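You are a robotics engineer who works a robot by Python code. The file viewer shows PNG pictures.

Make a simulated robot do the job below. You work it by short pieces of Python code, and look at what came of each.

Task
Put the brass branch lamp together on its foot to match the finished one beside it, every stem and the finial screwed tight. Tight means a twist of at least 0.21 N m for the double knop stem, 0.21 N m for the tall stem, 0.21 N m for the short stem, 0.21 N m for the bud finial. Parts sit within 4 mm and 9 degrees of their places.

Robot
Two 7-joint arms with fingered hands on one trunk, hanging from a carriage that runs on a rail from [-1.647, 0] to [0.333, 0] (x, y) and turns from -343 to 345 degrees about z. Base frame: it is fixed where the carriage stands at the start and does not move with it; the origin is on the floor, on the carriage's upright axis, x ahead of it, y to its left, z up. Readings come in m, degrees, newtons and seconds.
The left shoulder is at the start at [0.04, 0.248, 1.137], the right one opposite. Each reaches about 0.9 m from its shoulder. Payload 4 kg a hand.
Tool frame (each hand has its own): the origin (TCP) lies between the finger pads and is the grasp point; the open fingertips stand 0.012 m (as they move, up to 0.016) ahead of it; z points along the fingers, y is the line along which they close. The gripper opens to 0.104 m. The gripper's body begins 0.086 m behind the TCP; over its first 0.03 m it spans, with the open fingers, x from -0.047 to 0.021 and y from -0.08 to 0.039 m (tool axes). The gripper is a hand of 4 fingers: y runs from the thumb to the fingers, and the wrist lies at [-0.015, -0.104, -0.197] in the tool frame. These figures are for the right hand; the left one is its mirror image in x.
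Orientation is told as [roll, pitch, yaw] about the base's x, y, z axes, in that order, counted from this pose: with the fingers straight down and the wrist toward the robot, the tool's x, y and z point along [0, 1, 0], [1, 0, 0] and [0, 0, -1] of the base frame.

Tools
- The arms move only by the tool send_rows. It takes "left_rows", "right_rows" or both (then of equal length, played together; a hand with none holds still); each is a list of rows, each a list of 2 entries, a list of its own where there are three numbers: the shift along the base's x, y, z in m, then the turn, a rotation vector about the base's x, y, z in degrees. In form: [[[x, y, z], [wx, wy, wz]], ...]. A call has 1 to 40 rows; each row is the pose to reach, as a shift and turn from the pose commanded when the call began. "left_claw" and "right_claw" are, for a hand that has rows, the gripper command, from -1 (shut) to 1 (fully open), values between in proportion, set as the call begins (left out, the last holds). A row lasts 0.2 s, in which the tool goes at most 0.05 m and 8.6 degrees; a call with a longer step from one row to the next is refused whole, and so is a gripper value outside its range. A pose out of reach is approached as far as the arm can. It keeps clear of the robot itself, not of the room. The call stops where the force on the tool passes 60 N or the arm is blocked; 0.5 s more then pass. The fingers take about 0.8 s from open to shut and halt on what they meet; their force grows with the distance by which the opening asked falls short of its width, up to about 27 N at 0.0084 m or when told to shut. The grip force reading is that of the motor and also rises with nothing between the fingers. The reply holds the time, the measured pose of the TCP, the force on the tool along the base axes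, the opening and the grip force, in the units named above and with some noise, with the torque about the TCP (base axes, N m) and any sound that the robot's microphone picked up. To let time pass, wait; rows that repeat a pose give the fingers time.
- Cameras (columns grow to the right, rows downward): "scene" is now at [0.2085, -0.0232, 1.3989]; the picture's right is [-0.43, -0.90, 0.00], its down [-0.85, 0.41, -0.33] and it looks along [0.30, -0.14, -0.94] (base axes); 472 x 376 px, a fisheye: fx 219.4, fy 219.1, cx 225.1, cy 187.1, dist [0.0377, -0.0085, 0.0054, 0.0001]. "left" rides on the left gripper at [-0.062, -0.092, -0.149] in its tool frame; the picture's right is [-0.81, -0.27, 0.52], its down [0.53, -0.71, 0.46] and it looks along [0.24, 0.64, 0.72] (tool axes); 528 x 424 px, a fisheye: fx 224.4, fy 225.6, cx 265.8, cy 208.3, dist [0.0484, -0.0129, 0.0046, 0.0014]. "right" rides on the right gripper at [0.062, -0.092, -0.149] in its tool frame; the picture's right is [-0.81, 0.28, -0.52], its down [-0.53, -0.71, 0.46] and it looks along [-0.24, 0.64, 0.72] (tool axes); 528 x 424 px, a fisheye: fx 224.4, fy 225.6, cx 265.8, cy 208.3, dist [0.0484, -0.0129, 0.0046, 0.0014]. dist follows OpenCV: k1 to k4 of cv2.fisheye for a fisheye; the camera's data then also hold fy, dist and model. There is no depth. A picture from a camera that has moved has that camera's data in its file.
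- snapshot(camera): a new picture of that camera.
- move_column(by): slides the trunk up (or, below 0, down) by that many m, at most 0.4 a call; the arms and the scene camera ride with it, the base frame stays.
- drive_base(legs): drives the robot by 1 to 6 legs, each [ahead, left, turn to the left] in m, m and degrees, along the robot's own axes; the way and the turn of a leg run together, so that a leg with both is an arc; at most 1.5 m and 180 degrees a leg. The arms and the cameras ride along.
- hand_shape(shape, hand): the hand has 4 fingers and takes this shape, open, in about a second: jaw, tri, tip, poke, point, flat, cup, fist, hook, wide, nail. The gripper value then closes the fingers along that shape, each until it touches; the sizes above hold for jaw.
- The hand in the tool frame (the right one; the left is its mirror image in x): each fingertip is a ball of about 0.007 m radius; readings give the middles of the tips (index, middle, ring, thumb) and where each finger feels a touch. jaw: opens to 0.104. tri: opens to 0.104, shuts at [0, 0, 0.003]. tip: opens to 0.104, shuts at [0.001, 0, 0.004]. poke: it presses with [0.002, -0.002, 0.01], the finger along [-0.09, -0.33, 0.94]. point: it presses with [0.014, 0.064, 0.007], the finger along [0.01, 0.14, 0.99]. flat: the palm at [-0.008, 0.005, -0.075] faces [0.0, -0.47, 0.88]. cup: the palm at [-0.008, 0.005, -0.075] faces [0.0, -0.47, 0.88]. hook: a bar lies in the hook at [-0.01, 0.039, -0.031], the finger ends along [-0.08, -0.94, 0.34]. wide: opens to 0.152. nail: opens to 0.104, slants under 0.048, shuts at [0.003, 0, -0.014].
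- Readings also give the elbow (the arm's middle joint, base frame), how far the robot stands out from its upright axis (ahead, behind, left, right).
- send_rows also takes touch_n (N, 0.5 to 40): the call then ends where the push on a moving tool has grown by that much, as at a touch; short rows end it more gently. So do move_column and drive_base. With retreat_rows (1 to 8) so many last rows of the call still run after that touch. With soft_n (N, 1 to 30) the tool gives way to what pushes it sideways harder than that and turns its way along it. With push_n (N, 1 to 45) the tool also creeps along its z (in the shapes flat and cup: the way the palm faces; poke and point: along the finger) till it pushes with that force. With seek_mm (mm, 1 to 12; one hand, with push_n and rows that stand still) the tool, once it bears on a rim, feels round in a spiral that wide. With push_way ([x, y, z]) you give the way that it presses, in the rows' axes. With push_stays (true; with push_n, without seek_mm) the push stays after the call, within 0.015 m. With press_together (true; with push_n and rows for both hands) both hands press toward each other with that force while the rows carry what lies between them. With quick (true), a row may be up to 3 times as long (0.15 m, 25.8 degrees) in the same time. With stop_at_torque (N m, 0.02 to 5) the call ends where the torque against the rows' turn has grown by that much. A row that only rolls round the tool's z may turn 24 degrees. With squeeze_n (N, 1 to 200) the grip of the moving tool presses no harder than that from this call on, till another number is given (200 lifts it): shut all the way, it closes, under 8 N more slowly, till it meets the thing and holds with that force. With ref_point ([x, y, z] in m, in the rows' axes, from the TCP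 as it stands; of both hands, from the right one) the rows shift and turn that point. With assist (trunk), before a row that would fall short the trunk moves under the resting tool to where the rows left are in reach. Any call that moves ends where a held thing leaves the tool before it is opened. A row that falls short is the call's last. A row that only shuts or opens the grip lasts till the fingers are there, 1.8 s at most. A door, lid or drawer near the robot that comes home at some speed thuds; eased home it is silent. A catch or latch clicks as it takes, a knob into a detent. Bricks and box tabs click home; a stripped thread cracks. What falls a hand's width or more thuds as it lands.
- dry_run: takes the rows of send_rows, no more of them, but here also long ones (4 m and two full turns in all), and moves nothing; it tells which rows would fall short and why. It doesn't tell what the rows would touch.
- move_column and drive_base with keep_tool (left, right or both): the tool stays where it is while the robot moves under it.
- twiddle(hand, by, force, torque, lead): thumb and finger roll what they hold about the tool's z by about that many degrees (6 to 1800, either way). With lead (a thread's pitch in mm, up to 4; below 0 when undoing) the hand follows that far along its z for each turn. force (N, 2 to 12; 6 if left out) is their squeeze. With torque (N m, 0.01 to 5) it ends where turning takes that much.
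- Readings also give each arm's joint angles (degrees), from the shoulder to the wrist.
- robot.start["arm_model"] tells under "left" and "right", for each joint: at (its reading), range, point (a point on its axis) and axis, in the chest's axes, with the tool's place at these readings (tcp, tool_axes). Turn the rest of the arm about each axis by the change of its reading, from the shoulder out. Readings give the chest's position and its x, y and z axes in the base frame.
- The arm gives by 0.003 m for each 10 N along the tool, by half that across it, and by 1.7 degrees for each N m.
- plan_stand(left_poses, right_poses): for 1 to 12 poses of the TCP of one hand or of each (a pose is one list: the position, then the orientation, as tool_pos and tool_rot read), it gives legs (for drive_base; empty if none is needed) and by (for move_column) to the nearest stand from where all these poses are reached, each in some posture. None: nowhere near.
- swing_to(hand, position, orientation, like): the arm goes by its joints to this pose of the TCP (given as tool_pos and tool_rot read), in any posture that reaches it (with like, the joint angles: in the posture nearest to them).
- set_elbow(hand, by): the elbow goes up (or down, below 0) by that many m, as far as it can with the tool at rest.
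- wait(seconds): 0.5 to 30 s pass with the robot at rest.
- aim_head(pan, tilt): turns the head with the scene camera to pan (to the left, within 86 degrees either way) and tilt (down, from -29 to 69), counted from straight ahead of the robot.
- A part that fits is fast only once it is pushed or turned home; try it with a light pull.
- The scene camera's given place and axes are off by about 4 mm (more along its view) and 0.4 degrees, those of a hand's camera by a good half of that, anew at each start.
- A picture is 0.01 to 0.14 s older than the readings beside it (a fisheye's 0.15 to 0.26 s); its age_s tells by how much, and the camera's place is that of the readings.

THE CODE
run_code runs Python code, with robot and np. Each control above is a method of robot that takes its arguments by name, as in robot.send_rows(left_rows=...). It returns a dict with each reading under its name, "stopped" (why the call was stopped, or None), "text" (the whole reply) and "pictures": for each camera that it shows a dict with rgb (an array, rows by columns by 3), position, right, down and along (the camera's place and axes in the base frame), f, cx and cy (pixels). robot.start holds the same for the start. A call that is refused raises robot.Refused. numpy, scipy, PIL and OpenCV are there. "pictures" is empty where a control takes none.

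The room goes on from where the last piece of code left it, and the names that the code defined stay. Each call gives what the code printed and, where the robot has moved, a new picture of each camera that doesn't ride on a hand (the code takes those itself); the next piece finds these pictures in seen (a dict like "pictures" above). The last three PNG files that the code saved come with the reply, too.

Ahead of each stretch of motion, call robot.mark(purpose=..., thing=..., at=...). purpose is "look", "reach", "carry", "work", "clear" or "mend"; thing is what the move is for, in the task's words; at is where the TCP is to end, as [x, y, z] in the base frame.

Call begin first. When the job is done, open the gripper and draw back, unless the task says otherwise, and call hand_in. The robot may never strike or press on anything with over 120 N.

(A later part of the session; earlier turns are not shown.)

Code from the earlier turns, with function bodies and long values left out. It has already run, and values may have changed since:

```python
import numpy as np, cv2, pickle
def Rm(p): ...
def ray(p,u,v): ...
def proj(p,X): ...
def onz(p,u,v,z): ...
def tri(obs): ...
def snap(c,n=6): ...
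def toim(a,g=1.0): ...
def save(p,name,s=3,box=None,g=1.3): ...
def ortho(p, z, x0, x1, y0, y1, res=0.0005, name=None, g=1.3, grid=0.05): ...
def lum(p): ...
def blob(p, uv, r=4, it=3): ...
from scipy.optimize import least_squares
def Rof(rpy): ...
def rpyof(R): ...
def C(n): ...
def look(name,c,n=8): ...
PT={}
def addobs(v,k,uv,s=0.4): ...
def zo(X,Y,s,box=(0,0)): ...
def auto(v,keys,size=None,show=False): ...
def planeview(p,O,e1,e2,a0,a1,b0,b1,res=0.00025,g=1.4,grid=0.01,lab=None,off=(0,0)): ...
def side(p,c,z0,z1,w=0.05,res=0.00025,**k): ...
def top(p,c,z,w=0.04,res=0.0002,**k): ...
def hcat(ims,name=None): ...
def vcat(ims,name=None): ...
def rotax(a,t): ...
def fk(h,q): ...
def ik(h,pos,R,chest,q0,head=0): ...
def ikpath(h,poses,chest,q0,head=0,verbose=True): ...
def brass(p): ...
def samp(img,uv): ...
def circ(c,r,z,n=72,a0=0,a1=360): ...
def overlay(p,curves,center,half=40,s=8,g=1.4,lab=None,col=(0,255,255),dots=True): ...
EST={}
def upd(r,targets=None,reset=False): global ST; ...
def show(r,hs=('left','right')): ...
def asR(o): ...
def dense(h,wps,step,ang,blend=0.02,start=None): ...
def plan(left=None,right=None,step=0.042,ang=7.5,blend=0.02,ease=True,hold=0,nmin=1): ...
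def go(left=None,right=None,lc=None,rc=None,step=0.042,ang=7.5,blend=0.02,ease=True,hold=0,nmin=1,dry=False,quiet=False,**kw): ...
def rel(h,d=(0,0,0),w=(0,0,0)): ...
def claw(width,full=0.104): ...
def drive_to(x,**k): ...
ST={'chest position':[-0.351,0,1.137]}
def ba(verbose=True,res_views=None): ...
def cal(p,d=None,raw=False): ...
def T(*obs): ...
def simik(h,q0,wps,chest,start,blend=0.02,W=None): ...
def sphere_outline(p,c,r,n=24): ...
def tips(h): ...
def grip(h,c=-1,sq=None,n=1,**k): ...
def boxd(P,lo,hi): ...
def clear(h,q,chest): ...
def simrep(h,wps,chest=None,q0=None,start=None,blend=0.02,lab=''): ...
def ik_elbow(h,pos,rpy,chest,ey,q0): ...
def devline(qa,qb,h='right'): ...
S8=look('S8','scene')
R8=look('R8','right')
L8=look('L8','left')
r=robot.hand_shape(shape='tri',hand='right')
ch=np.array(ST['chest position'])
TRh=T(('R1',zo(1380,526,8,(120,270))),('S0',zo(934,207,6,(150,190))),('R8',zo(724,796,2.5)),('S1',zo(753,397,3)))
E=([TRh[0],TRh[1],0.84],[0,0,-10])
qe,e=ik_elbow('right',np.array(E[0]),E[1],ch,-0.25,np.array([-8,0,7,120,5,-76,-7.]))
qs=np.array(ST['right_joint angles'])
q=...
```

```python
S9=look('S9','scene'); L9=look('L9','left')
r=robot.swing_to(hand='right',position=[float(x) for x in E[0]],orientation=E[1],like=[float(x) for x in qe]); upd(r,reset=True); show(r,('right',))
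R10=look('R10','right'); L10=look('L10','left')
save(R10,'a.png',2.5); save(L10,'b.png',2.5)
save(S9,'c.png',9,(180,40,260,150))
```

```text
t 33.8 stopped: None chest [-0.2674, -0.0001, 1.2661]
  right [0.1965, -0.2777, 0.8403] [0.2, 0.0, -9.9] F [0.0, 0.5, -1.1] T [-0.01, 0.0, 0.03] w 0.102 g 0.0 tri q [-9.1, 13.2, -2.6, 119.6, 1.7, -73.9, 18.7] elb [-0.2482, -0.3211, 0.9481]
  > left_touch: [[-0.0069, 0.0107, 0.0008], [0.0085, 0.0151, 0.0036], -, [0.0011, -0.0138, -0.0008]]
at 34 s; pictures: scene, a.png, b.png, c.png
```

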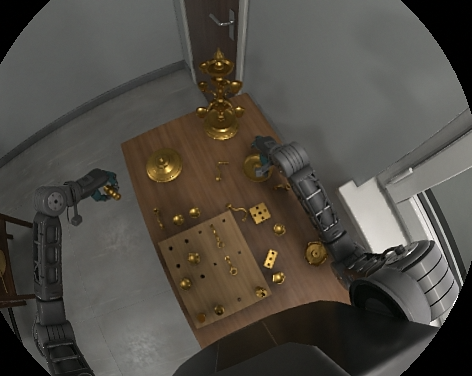

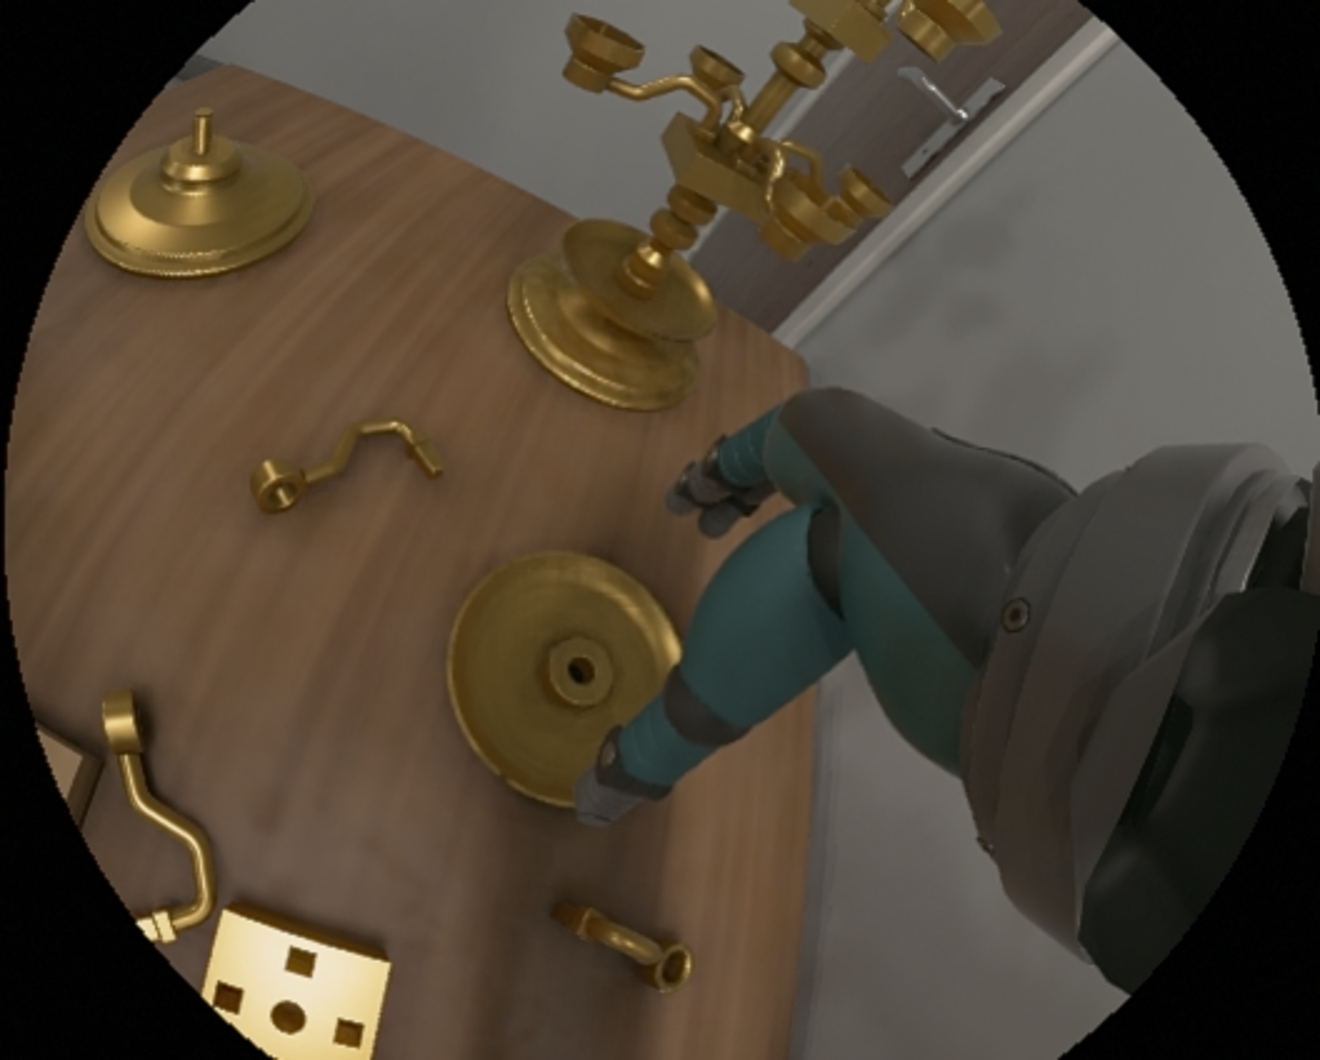

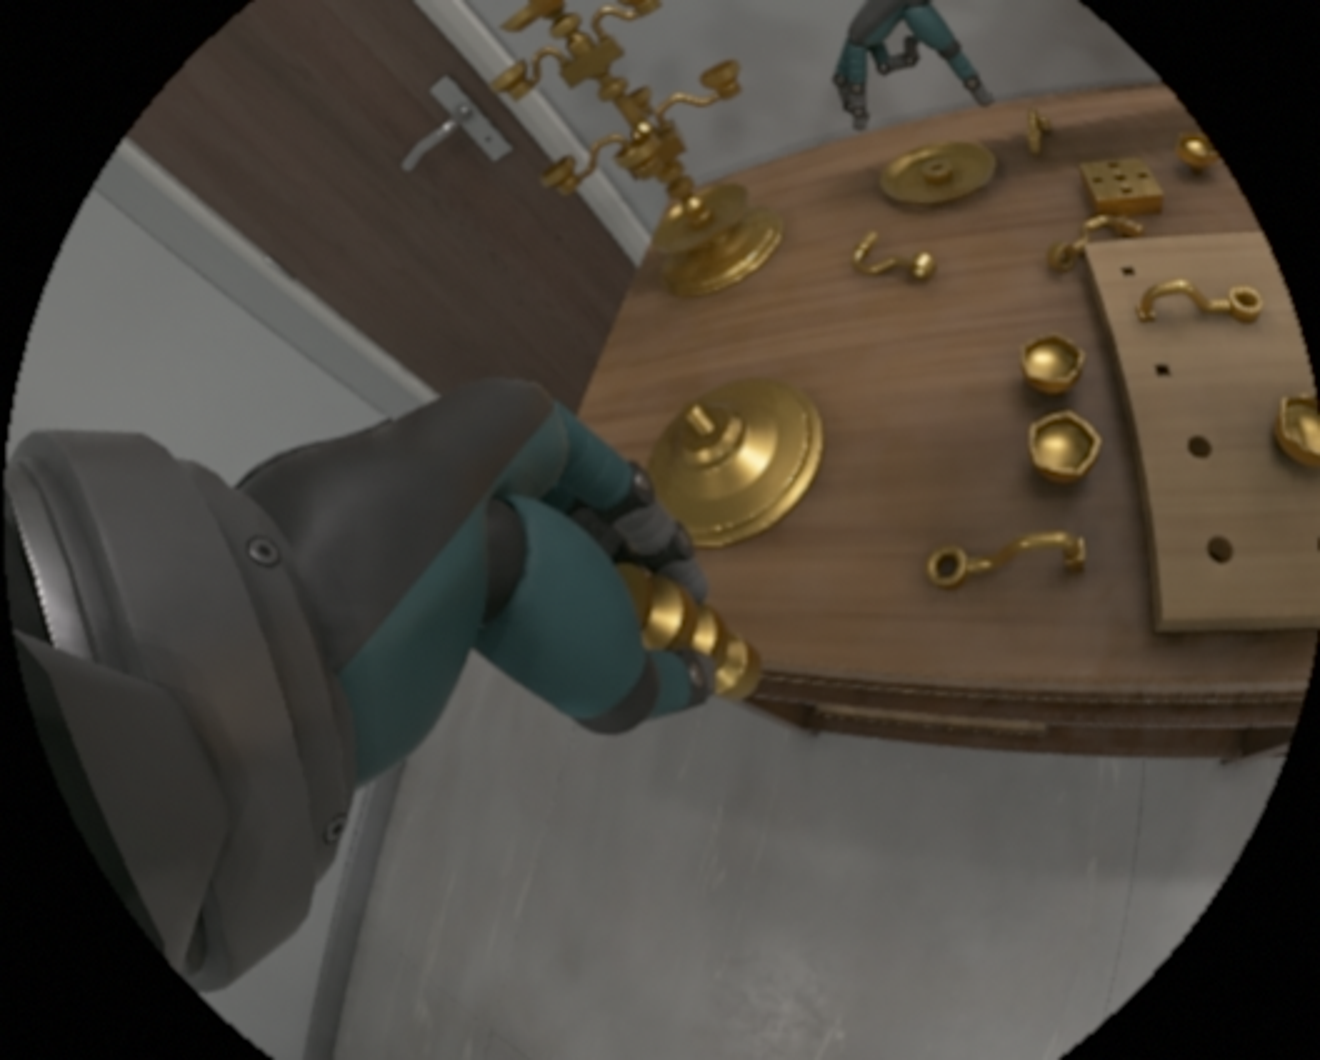

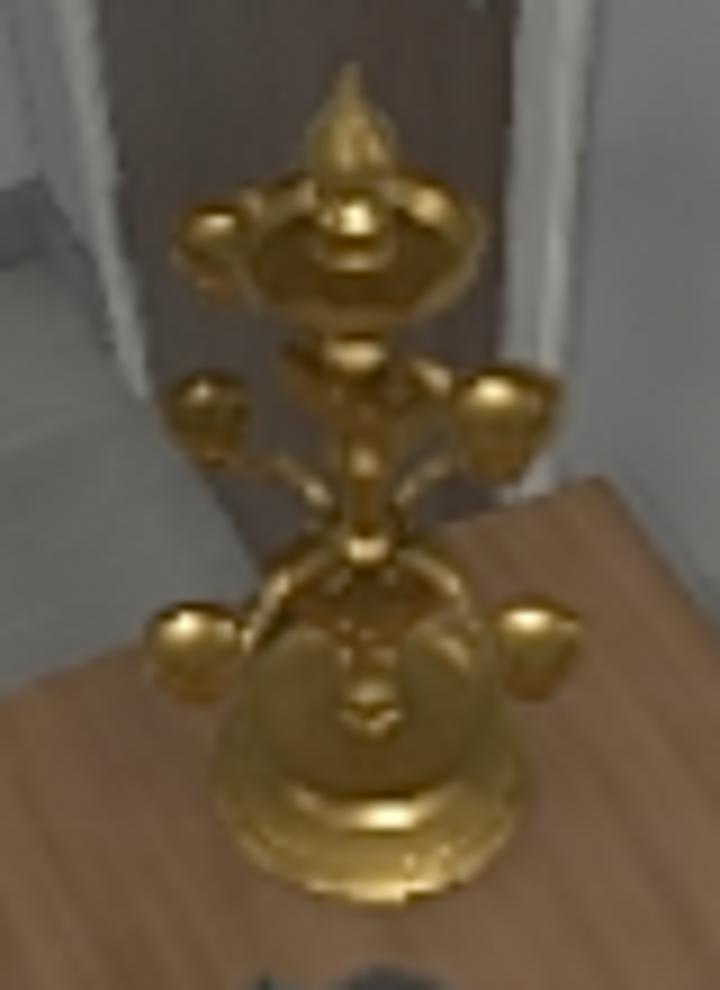

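```python
print(ST['stands out'],clear('right',np.array(ST['right_joint angles']),np.array(ST['chest position'])))
for yaw in(-10,-25):
    q=simrep('right',[([0.196,-0.277,0.765],[0,0,yaw])],lab='down')
    q=simrep('right',[([0.196,-0.277,0.86],[0,0,yaw]),([0.37,0.04,0.87],[0,0,30]),([0.37,0.04,0.81],[0,0,30])],q0=q,lab='tray')
print(auto('R10',['h0','hA','hB','hD']),auto('L10',['r1','r2','s1','s3']),auto('L9',['r1','r2','s1','s3']),auto('S9',['r1','r2','s1','s3','r3','s4','r6','s6']))
PT['tray']=TRh
for v,uv,r_ in(('R1',zo(1380,526,8,(120,270)),4),('S0',zo(934,207,6,(150,190)),3.2),('R10',zo(581,670,2.5),7.5)):
    b=blob(C(v),uv,r_); addobs(v,'tray',b[0],.5)
ba(res_views=['R10','L10','S9'])
LM=(0.437,-0.2425); FT=np.array([0.3685,0.0405])
hcat([side(C('R10'),LM,0.72,1.06,0.12,0.0003,grid=0.01,lab='R10'),side(C('L10'),LM,0.72,1.06,0.12,0.0003,grid=0.02,lab='L10')],'a.png')
vcat([hcat([side(C(v),FT,0.72,0.84,0.08,0.00025,lab=v) for v in('R10','L10','R8')]),hcat([top(C(v),PT['tray'],0.766,0.065,0.00025,lab=v) for v in('R10','R8')]+[side(C('L10'),PT['tray'],0.72,0.80,0.07,0.00025)])],'b.png')
```

```text
[0.595, 0.094, 0.546, 0.382] (np.float64(0.006829746733090392), np.float64(0.05395241309640425), np.float64(0.19022196140789532))
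down right clr wall/table/lamp [0.007 0.053 0.173] end elbow [-0.26  -0.314  0.948] q [-11.  12.  -4. 110.  -1. -62.  20.] margin j4 24
tray right clr wall/table/lamp [0.006 0.051 0.098] end elbow [-0.026 -0.187  1.017] q [ 34.  -8. -28.  59.  10. -56.  -2.] margin j2 15
down right clr wall/table/lamp [0.007 0.048 0.167] end elbow [-0.256 -0.276  0.943] q [-10.   5.  -4. 109. -15. -66.  33.] margin j4 24
tray right clr wall/table/lamp [0.051 0.046 0.102] end elbow [-0.029 -0.182  1.016] q [ 34.  -9. -26.  59.   9. -57.  -4.] margin j2 14
['h0', 'hA', 'hB'] ['r1', 'r2', 's1', 's3'] ['r1', 'r2', 's1', 's3'] ['r1', 'r2', 's1', 's3', 'r3', 's4', 'r6', 's6']
scene [-0.2 -0.   7.2] [-0.35 -0.35 -0.08] sd [1.8 1.9 2. ] [0.14 0.13 0.09]
left [ 0.6 -0.1  0.5] [-0.31  0.01 -0.11] sd [1.1 1.2 1.6] [0.1  0.1  0.08]
right [-0.3 -0.7 -4.5] [ 0.06 -0.15 -0.31] sd [1.2 1.2 1.8] [0.1  0.12 0.12]
g0 [-0.1197 -0.1599  0.7766]; gA [-0.1059 -0.1754  0.7766]; gB [-0.1335 -0.1448  0.7765]; h0 [ 0.0382 -0.2003  0.7763]; hA [ 0.0591 -0.2002  0.7771]; hB [ 0.0376 -0.1789  0.7788]; hC [ 0.0168 -0.2012  0.7751]; hD [ 0.0377 -0.2213  0.7771]; k1 [-0.2272 -0.1092  0.7838]; r1 [0.0574 0.1298 0.7816]; r2 [0.0574 0.0699 0.7817]; r3 [-0.0076  0.1296  0.7817]; r6 [-0.0727  0.0697  0.7817]; s1 [0.0676 0.0151 0.7817]; s3 [ 0.0679 -0.0748  0.7817]; s4 [-0.0524  0.0148  0.7817]; s6 [-0.0523 -0.0752  0.7817]; tc [0.5615 0.1879 0.7535]; tray [ 0.1981 -0.2768  0.7703]
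sd r2 [0.9 0.8 1.9]
R10 [-0.5  0.2 -0.2] [-0.02 -0.01  0.01] maxres 0.27
L10 [ 0.1 -1.   0. ] [ 0.03  0.01 -0.03] maxres 0.21
S9 [-0.   0.1 -0. ] [-0.01 -0.01 -0.  ] maxres 0.21
at 34 s; pictures: a.png, b.png
```

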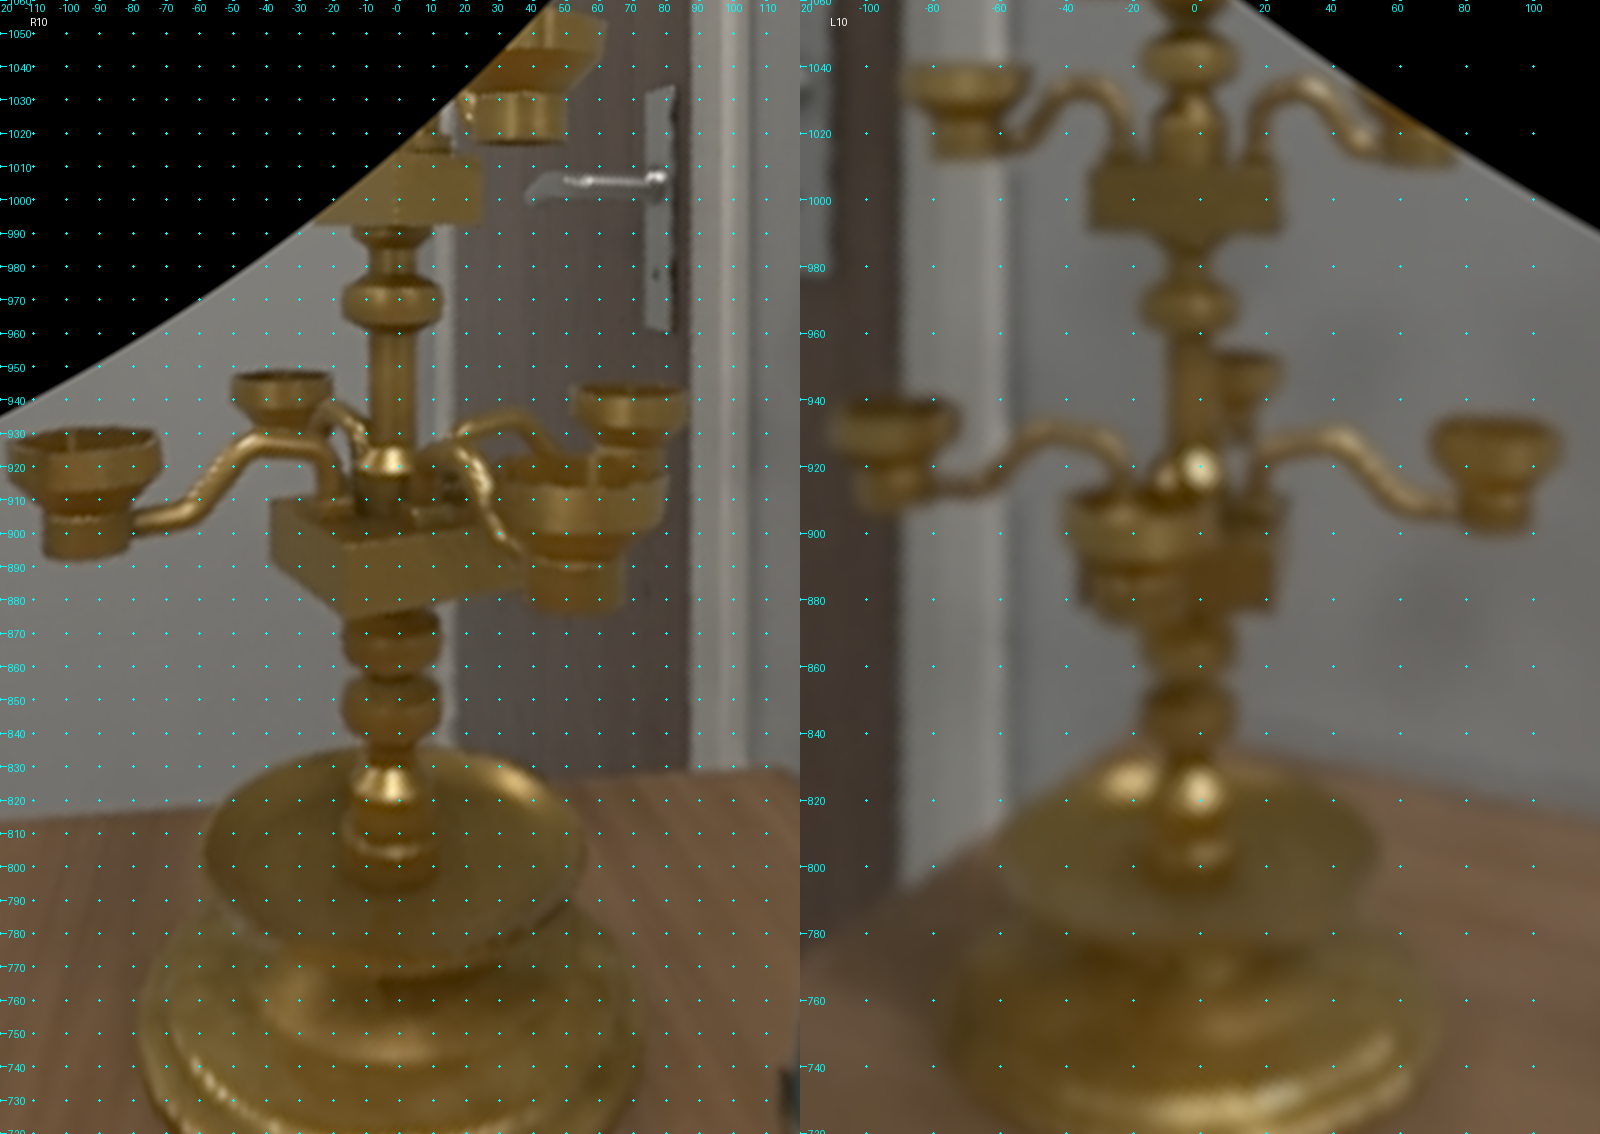

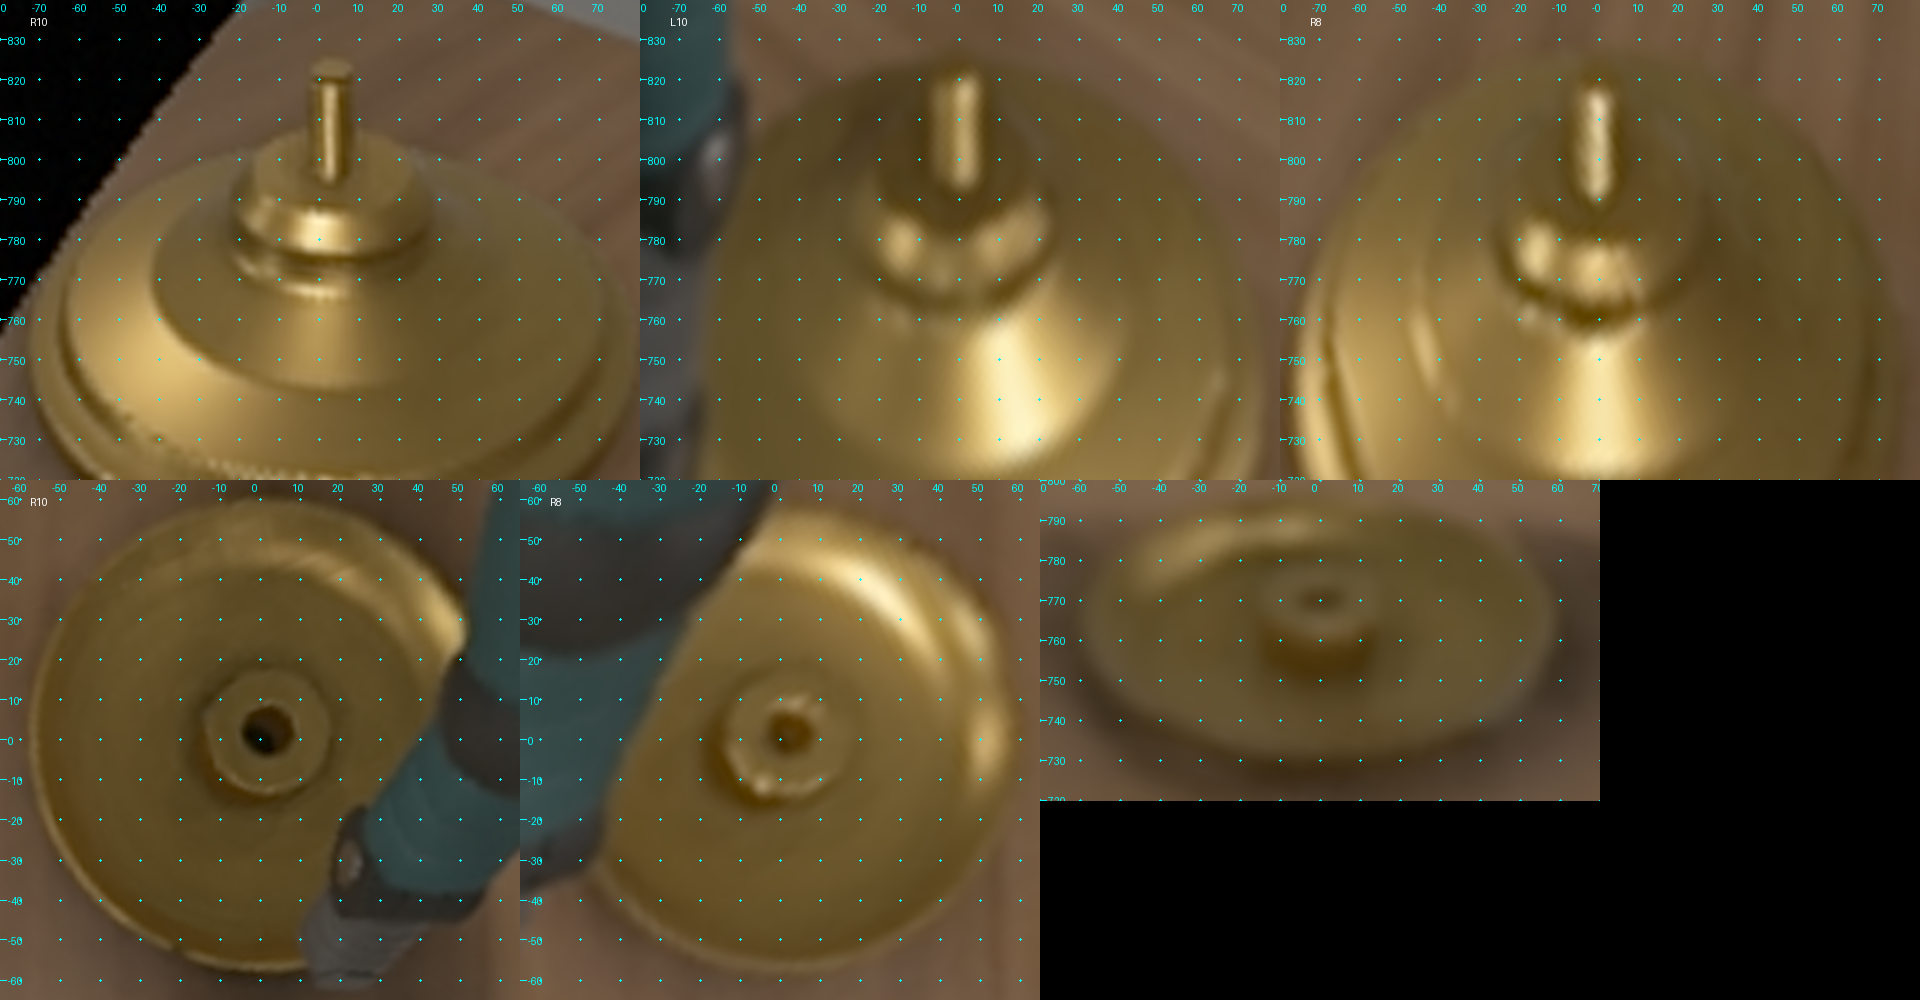

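```python
yd=Rof([0,0,-25])[:,1]
g=np.array([0.1981,-0.2768,0.0])-0.001*yd
go(right=[(g+[0,0,0.782],[0,0,-25])],rc=claw(0.05),step=0.03)
R11=look('R11','right'); L11=look('L11','left')
r=go(right=[(g+[0,0,0.762],[0,0,-25])],step=0.003,ease=False,touch_n=2.0); print(r['right_fingertips'])
R12=look('R12','right'); L12=look('L12','left')
p=R12
hcat([overlay(p,[sphere_outline(p,t,0.007) for t in tips('right')]+[EST['right'][0]],EST['right'][0],65,7,lab='R12'),overlay(L12,[sphere_outline(L12,t,0.007) for t in tips('right')],EST['right'][0],30,14,lab='L12')],'a.png')
```

```text
t 35.1 stopped: None chest [-0.2679, -0.0002, 1.2677]
  right [0.1956, -0.2754, 0.7804] [-0.2, 0.1, -25.0] F [-0.3, -0.4, 0.0] T [-0.04, -0.02, -0.02] w 0.0495 g 0.0 tri q [-9.2, 11.5, -8.0, 111.2, -12.2, -70.5, 38.2] elb [-0.2487, -0.3093, 0.9475]
  > left_touch: [[-0.0066, 0.0112, 0.0005], [0.0074, 0.0154, 0.0035], -, [0.0009, -0.014, -0.0014]]
  > right joints allow a turn about the tool's z of: [60.0, -240.0]
t 36.5 stopped: stopped in row 4 (right hand): the force on the tool changed by as much as was asked; the commanded pose now lies on the row's line, as far along as the tool got chest [-0.2679, -0.0001, 1.2677]
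  right [0.1966, -0.2761, 0.7739] [-0.2, 0.0, -24.9] F [-0.5, -0.3, 0.5] T [-0.02, 0.0, 0.01] w 0.0496 g 0.1 tri q [-9.3, 11.4, -8.0, 110.1, -12.3, -69.3, 38.4] elb [-0.2485, -0.3087, 0.9468]
  > left_touch: [[-0.007, 0.0111, 0.0006], [0.0081, 0.0146, 0.0033], -, [0.0005, -0.0143, -0.0003]]
  > right_touch: [[0.0126, 0.0326, 0.012], [-0.0125, 0.0315, 0.0119], -, -]
  > right joints allow a turn about the tool's z of: [50.0, -240.0]
  > stopped in row 4 (right hand): the force on the tool changed by as much as was asked; the commanded pose now lies on the row's line, as far along as the tool got
[[0.0093, 0.0318, 0.0037], [-0.0093, 0.0321, 0.0029], [-0.0257, -0.0066, -0.0564], [-0.0004, -0.0324, 0.0034]]
at 37 s; pictures: scene, a.png
```

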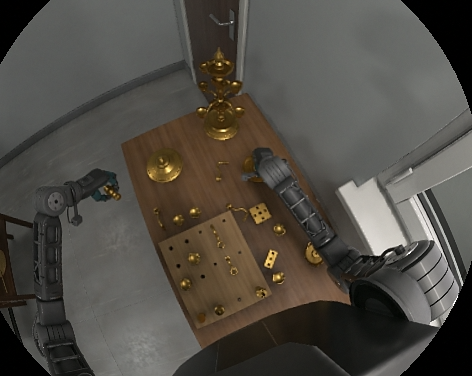

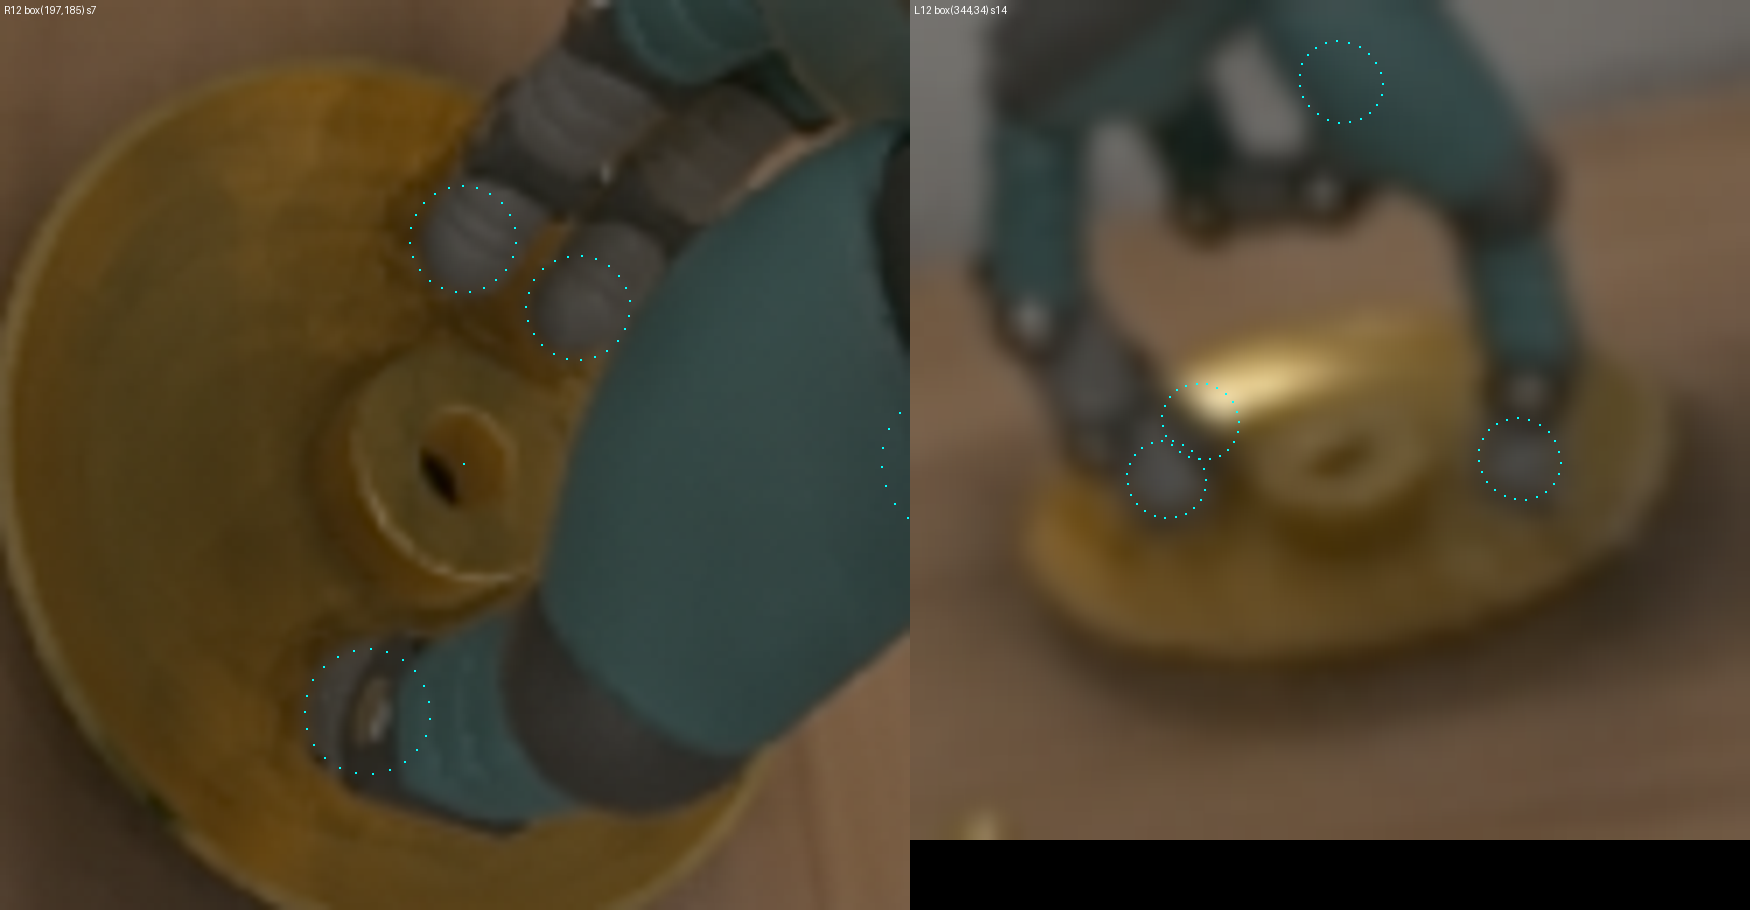

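```python
r=grip('right',-1,7,n=2,push_n=2); EST['right']=(np.array(r['right_tool_pos']),Rof(r['right_tool_rot']))
R13=look('R13','right'); L13=look('L13','left')
p=R13
hcat([overlay(p,[sphere_outline(p,t,0.007) for t in tips('right')]+[EST['right'][0]],EST['right'][0],65,7,lab='R13'),overlay(L13,[sphere_outline(L13,t,0.007) for t in tips('right')],EST['right'][0],30,14,lab='L13')],'a.png')
```

```text
t 38.8 stopped: None chest [-0.2678, -0.0001, 1.2677]
  right [0.1981, -0.2752, 0.7745] [-0.1, 0.0, -24.9] F [0.1, 0.6, 2.7] T [-0.03, -0.07, 0.02] w 0.0216 g 7.2 tri q [-9.2, 11.3, -8.0, 110.1, -12.4, -69.3, 38.4] elb [-0.2463, -0.3069, 0.9488]
  > left_mean force: [0.26, -0.05, -2.78]
  > left_touch: [[-0.0067, 0.012, 0.0017], [0.0077, 0.0141, 0.0031], -, [0.001, -0.0139, -0.0012]]
  > right_mean force: [0.02, 0.27, 2.81]
  > right_touch: [[0.0076, 0.0128, 0.006], [-0.0078, 0.0116, 0.0039], -, [-0.0009, -0.015, 0.0028]]
  > right joints allow a turn about the tool's z of: [50.0, -240.0]
  tips [[0.0094, 0.015, 0.004], [-0.0091, 0.0175, 0.0042], [-0.0251, -0.0059, -0.0637], [-0.0007, -0.0206, 0.0033]]
at 39 s; pictures: scene, a.png
```

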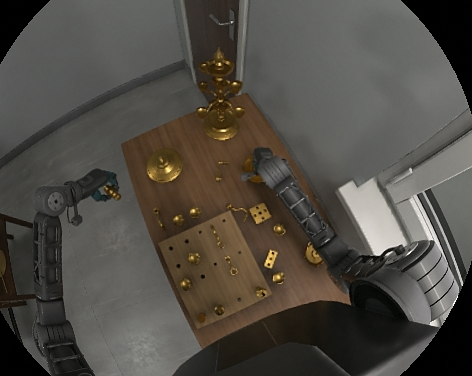

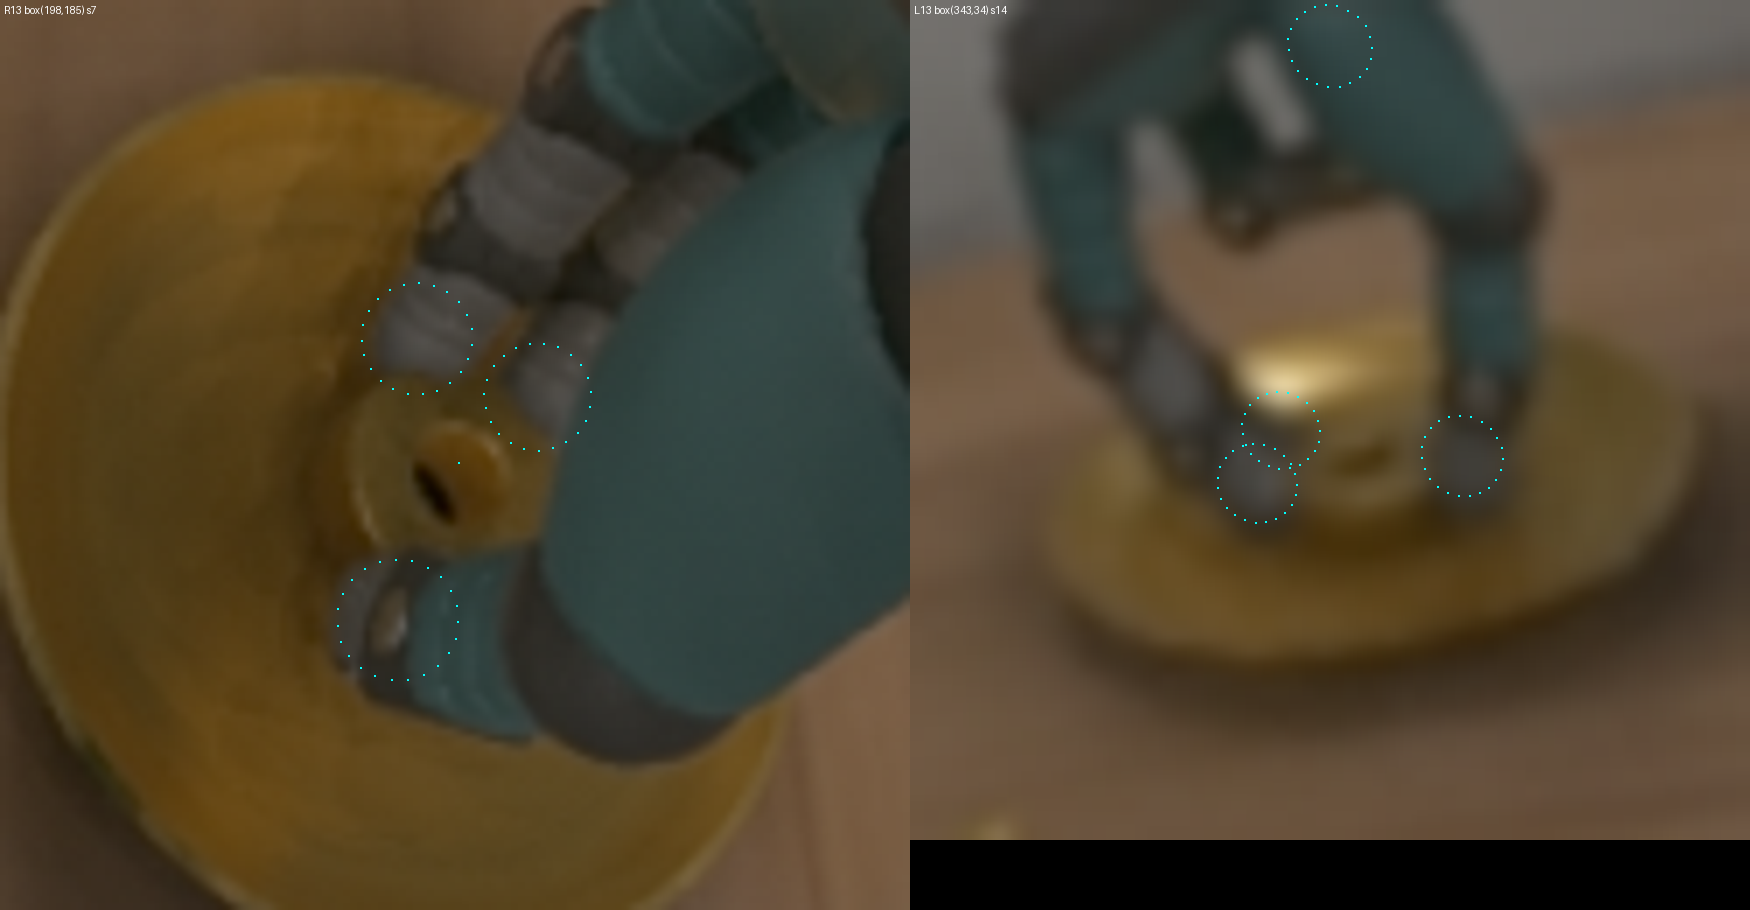

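```python
robot.mark(purpose="carry",thing="drip tray",at=[0.37,0.04,0.815])
W=[([0.197,-0.272,0.83],[0,0,-25]),([0.24,-0.13,0.865],[0,0,0]),([0.3705,0.0395,0.856],[0,0,25])]
simrep('right',W)
r=go(right=W,rc=-1,squeeze_n=18,hold=2,blend=0.03); print(r['right_fingertips'])
R14=look('R14','right'); L14=look('L14','left'); S14=look('S14','scene')
save(R14,'a.png',2.5)
hcat([overlay(L14,[],EST['right'][0]-[0,0,0.04],55,8,lab='L14'),overlay(S14,[],EST['right'][0]-[0,0,0.04],35,12,lab='S14')],'b.png')
```

```text
right clr wall/table/lamp [0.019 0.051 0.114] end elbow [-0.023 -0.193  1.021] q [ 35.  -7. -30.  67.   8. -63.   6.] margin j2 16
t 41.9 stopped: None chest [-0.2681, -0.0001, 1.2679]
  right [0.3681, 0.0371, 0.8562] [-0.2, 0.3, 24.9] F [0.1, -0.5, -2.0] T [0.02, -0.03, 0.0] w 0.0184 g 17.7 tri q [42.3, 2.0, -47.0, 66.7, 19.6, -61.3, 18.5] elb [0.0071, -0.2377, 1.0433]
  > left_mean force: [-0.15, -0.27, -2.91]
  > left_touch: [[-0.0073, 0.0105, 0.0013], [0.0082, 0.0154, 0.0034], -, [0.0013, -0.0134, -0.0008]]
  > right_mean force: [0.61, 0.73, -2.63]
  > right_touch: [[0.007, 0.0096, 0.0042], [-0.009, 0.0126, 0.0034], -, [-0.0003, -0.0152, 0.0026]]
  > right joints allow a turn about the tool's z of: [80.0, -60.0]
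[[0.0092, 0.0135, 0.004], [-0.0103, 0.0156, 0.0041], [-0.0247, -0.0038, -0.0665], [0.0002, -0.0206, 0.003]]
at 42 s; pictures: scene, a.png, b.png
```

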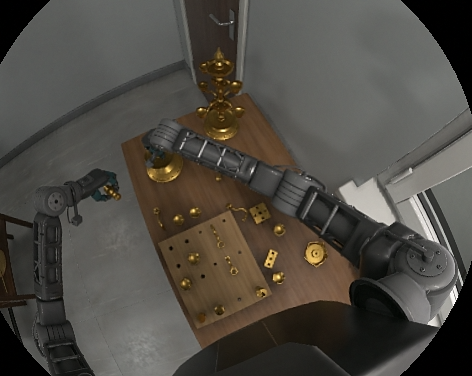

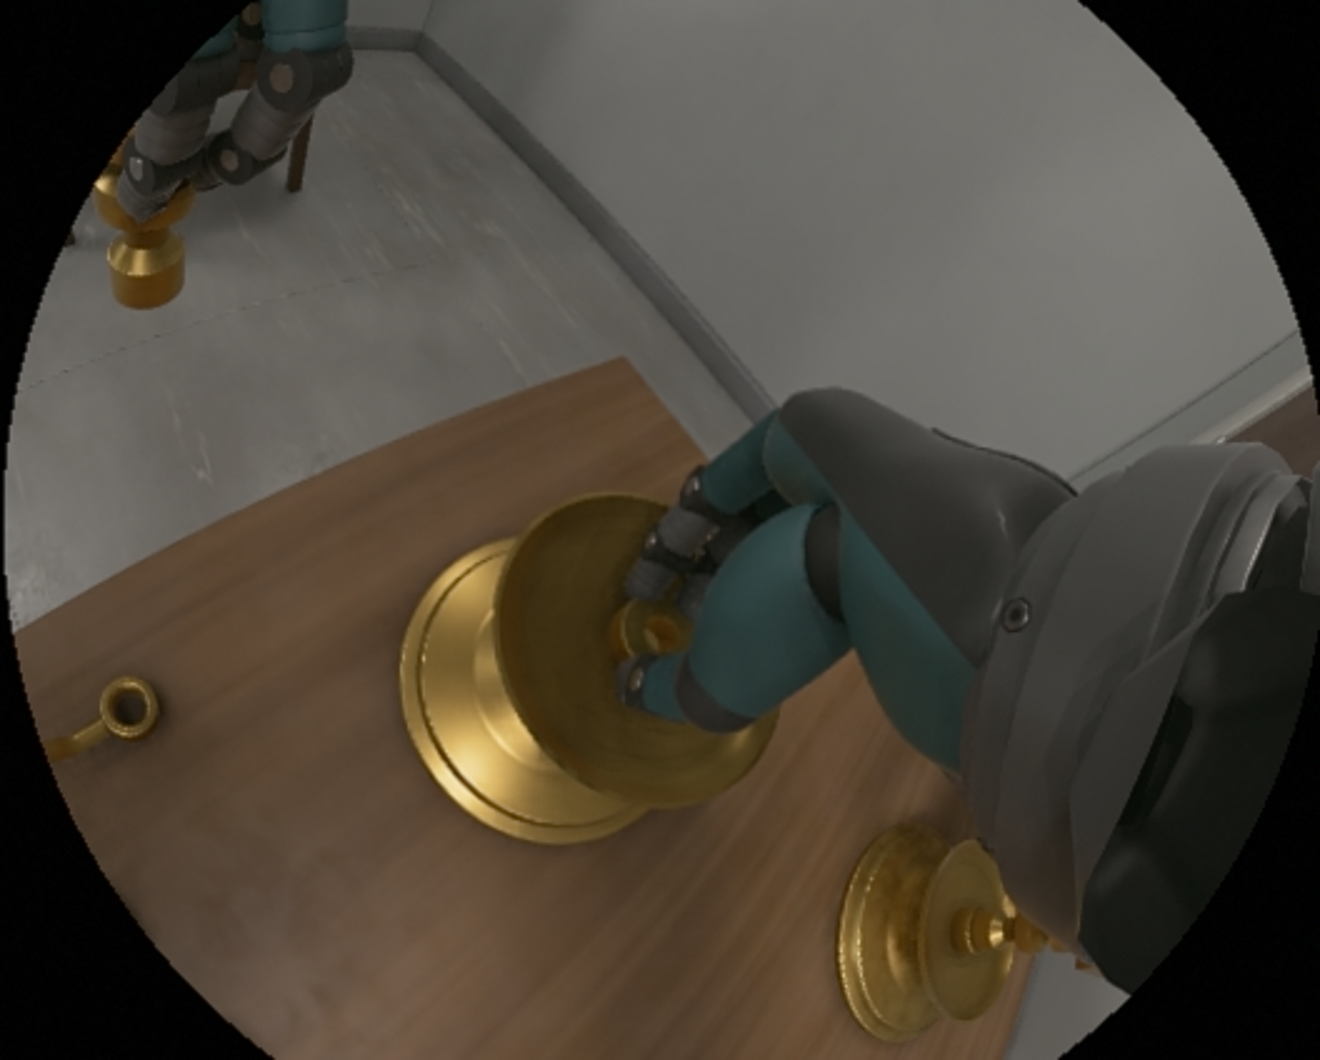

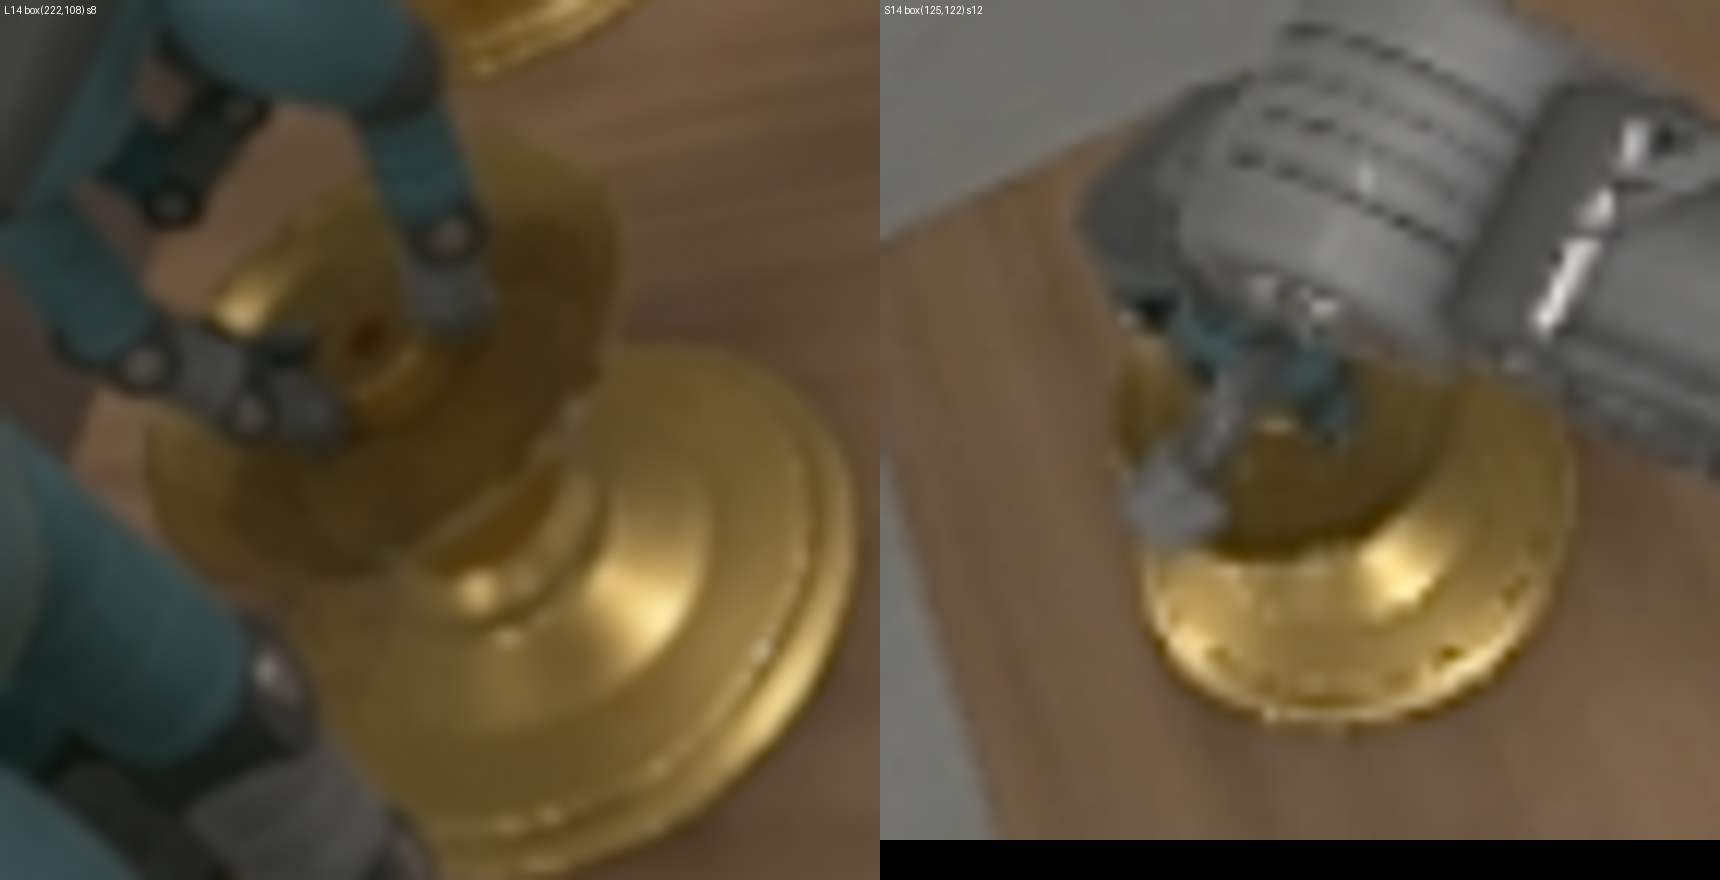

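```python
def edges(p,P3,w=3.0,mode='rgb',minmag=2.0,sign=0):
    uv=proj(p,P3); t=np.gradient(uv,axis=0); t/=np.linalg.norm(t,axis=1)[:,None]+1e-9; n=np.stack([t[:,1],-t[:,0]],1)
    s=np.arange(-w,w+.01,.25)
    img=p['rgb'] if mode=='rgb' else (brass(p)*100)[...,None].repeat(3,2)
    pr=np.mean([samp(img,uv[:,None]+s[None,:,None]*n[:,None]+k*t[:,None]) for k in(-1,0,1)],0)
    if mode=='rgb': pr=np.sqrt(np.maximum(pr,0))*16
    g=np.linalg.norm(pr[:,4:]-pr[:,:-4],axis=2); s2=s[2:-2]
    g2=g*np.exp(-.5*(s2/(w*.9))**2); i=g2.argmax(1); ok=(i>0)&(i<len(s2)-1); i=np.clip(i,1,len(s2)-2); a=np.arange(len(i))
    d=g[a,i-1]-2*g[a,i]+g[a,i+1]; off=s2[i]+.25*np.clip(.5*(g[a,i-1]-g[a,i+1])/np.where(np.abs(d)<1e-6,-1e-6,d),-1,1)
    ok&=g[a,i]>minmag
    return uv+off[:,None]*n,n,ok
def fitmodel(items,x0,sig,iters=((3.5,2),(2.0,2)),mode='rgb',verbose=True):
    # items: list of (picture, function x->3D polyline)
    x=np.array(x0,float); x0=x.copy(); sig=np.array(sig,float)
    for w,k in iters:
      for _ in range(k):
        E=[edges(p,f(x),w,mode) for p,f in items]
        def res(z):
            xx=x0+z*sig
            return np.concatenate([(((proj(p,f(xx))-e)*n).sum(1))[ok]/.35 for (p,f),(e,n,ok) in zip(items,E)]+[z])
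        s=least_squares(res,(x-x0)/sig,loss='cauchy'); x=x0+s.x*sig
    r=s.fun[:-len(x)]*.35
    if verbose: print('fit',np.round(x,4),'med|res| %.2f px n=%d'%(np.median(np.abs(r)),len(r)))
    return x,E
def showfit(items,x,center,half,s,lab='',E=None):
    p=items[0][0]; im=overlay(p,[f(x) for q,f in items if q is p],center,half,s,lab=lab)
    return im
def azim(p,c): d=p['position'][:2]-np.array(c[:2]); return np.degrees(np.arctan2(d[1],d[0]))
tcp=EST['right'][0]; print(tcp,azim(R14,tcp),azim(L14,tcp))
itT=[(R14,lambda x:circ(x[:2],x[3],x[2],60,15,265)),(L14,lambda x:circ(x[:2],x[3],x[2],20,20,100)),(L14,lambda x:circ(x[:2],x[3],x[2],20,170,260))]
xT,_=fitmodel(itT,[tcp[0],tcp[1],tcp[2]-0.006,0.058],[.005,.005,.005,.003])
itF=[(R14,lambda x:circ(x[:2],x[3],x[2],60,75,265)),(L14,lambda x:circ(x[:2],x[3],x[2],40,120,230))]
xF,_=fitmodel(itF,[0.370,0.040,0.755,0.075],[.005,.005,.005,.003])
hcat([overlay(R14,[itT[0][1](xT),itF[0][1](xF)],tcp-[0,0,0.04],90,5,lab='R'),overlay(L14,[f(xT) for p,f in itT[1:]]+[itF[1][1](xF)],tcp-[0,0,0.05],60,7.5,lab='L')],'a.png')
hcat([side(R14,tcp,0.68,0.90,0.09,0.00025),side(L14,tcp,0.68,0.90,0.09,0.00025)],'b.png')
```

```text
[0.3697 0.0387 0.8561] 171.47836830439223 132.20995928854555
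fit [0.3727 0.0338 0.8435 0.0586] med|res| 0.26 px n=88
fit [0.3722 0.0393 0.7596 0.0759] med|res| 0.10 px n=100
at 42 s; pictures: a.png, b.png
```

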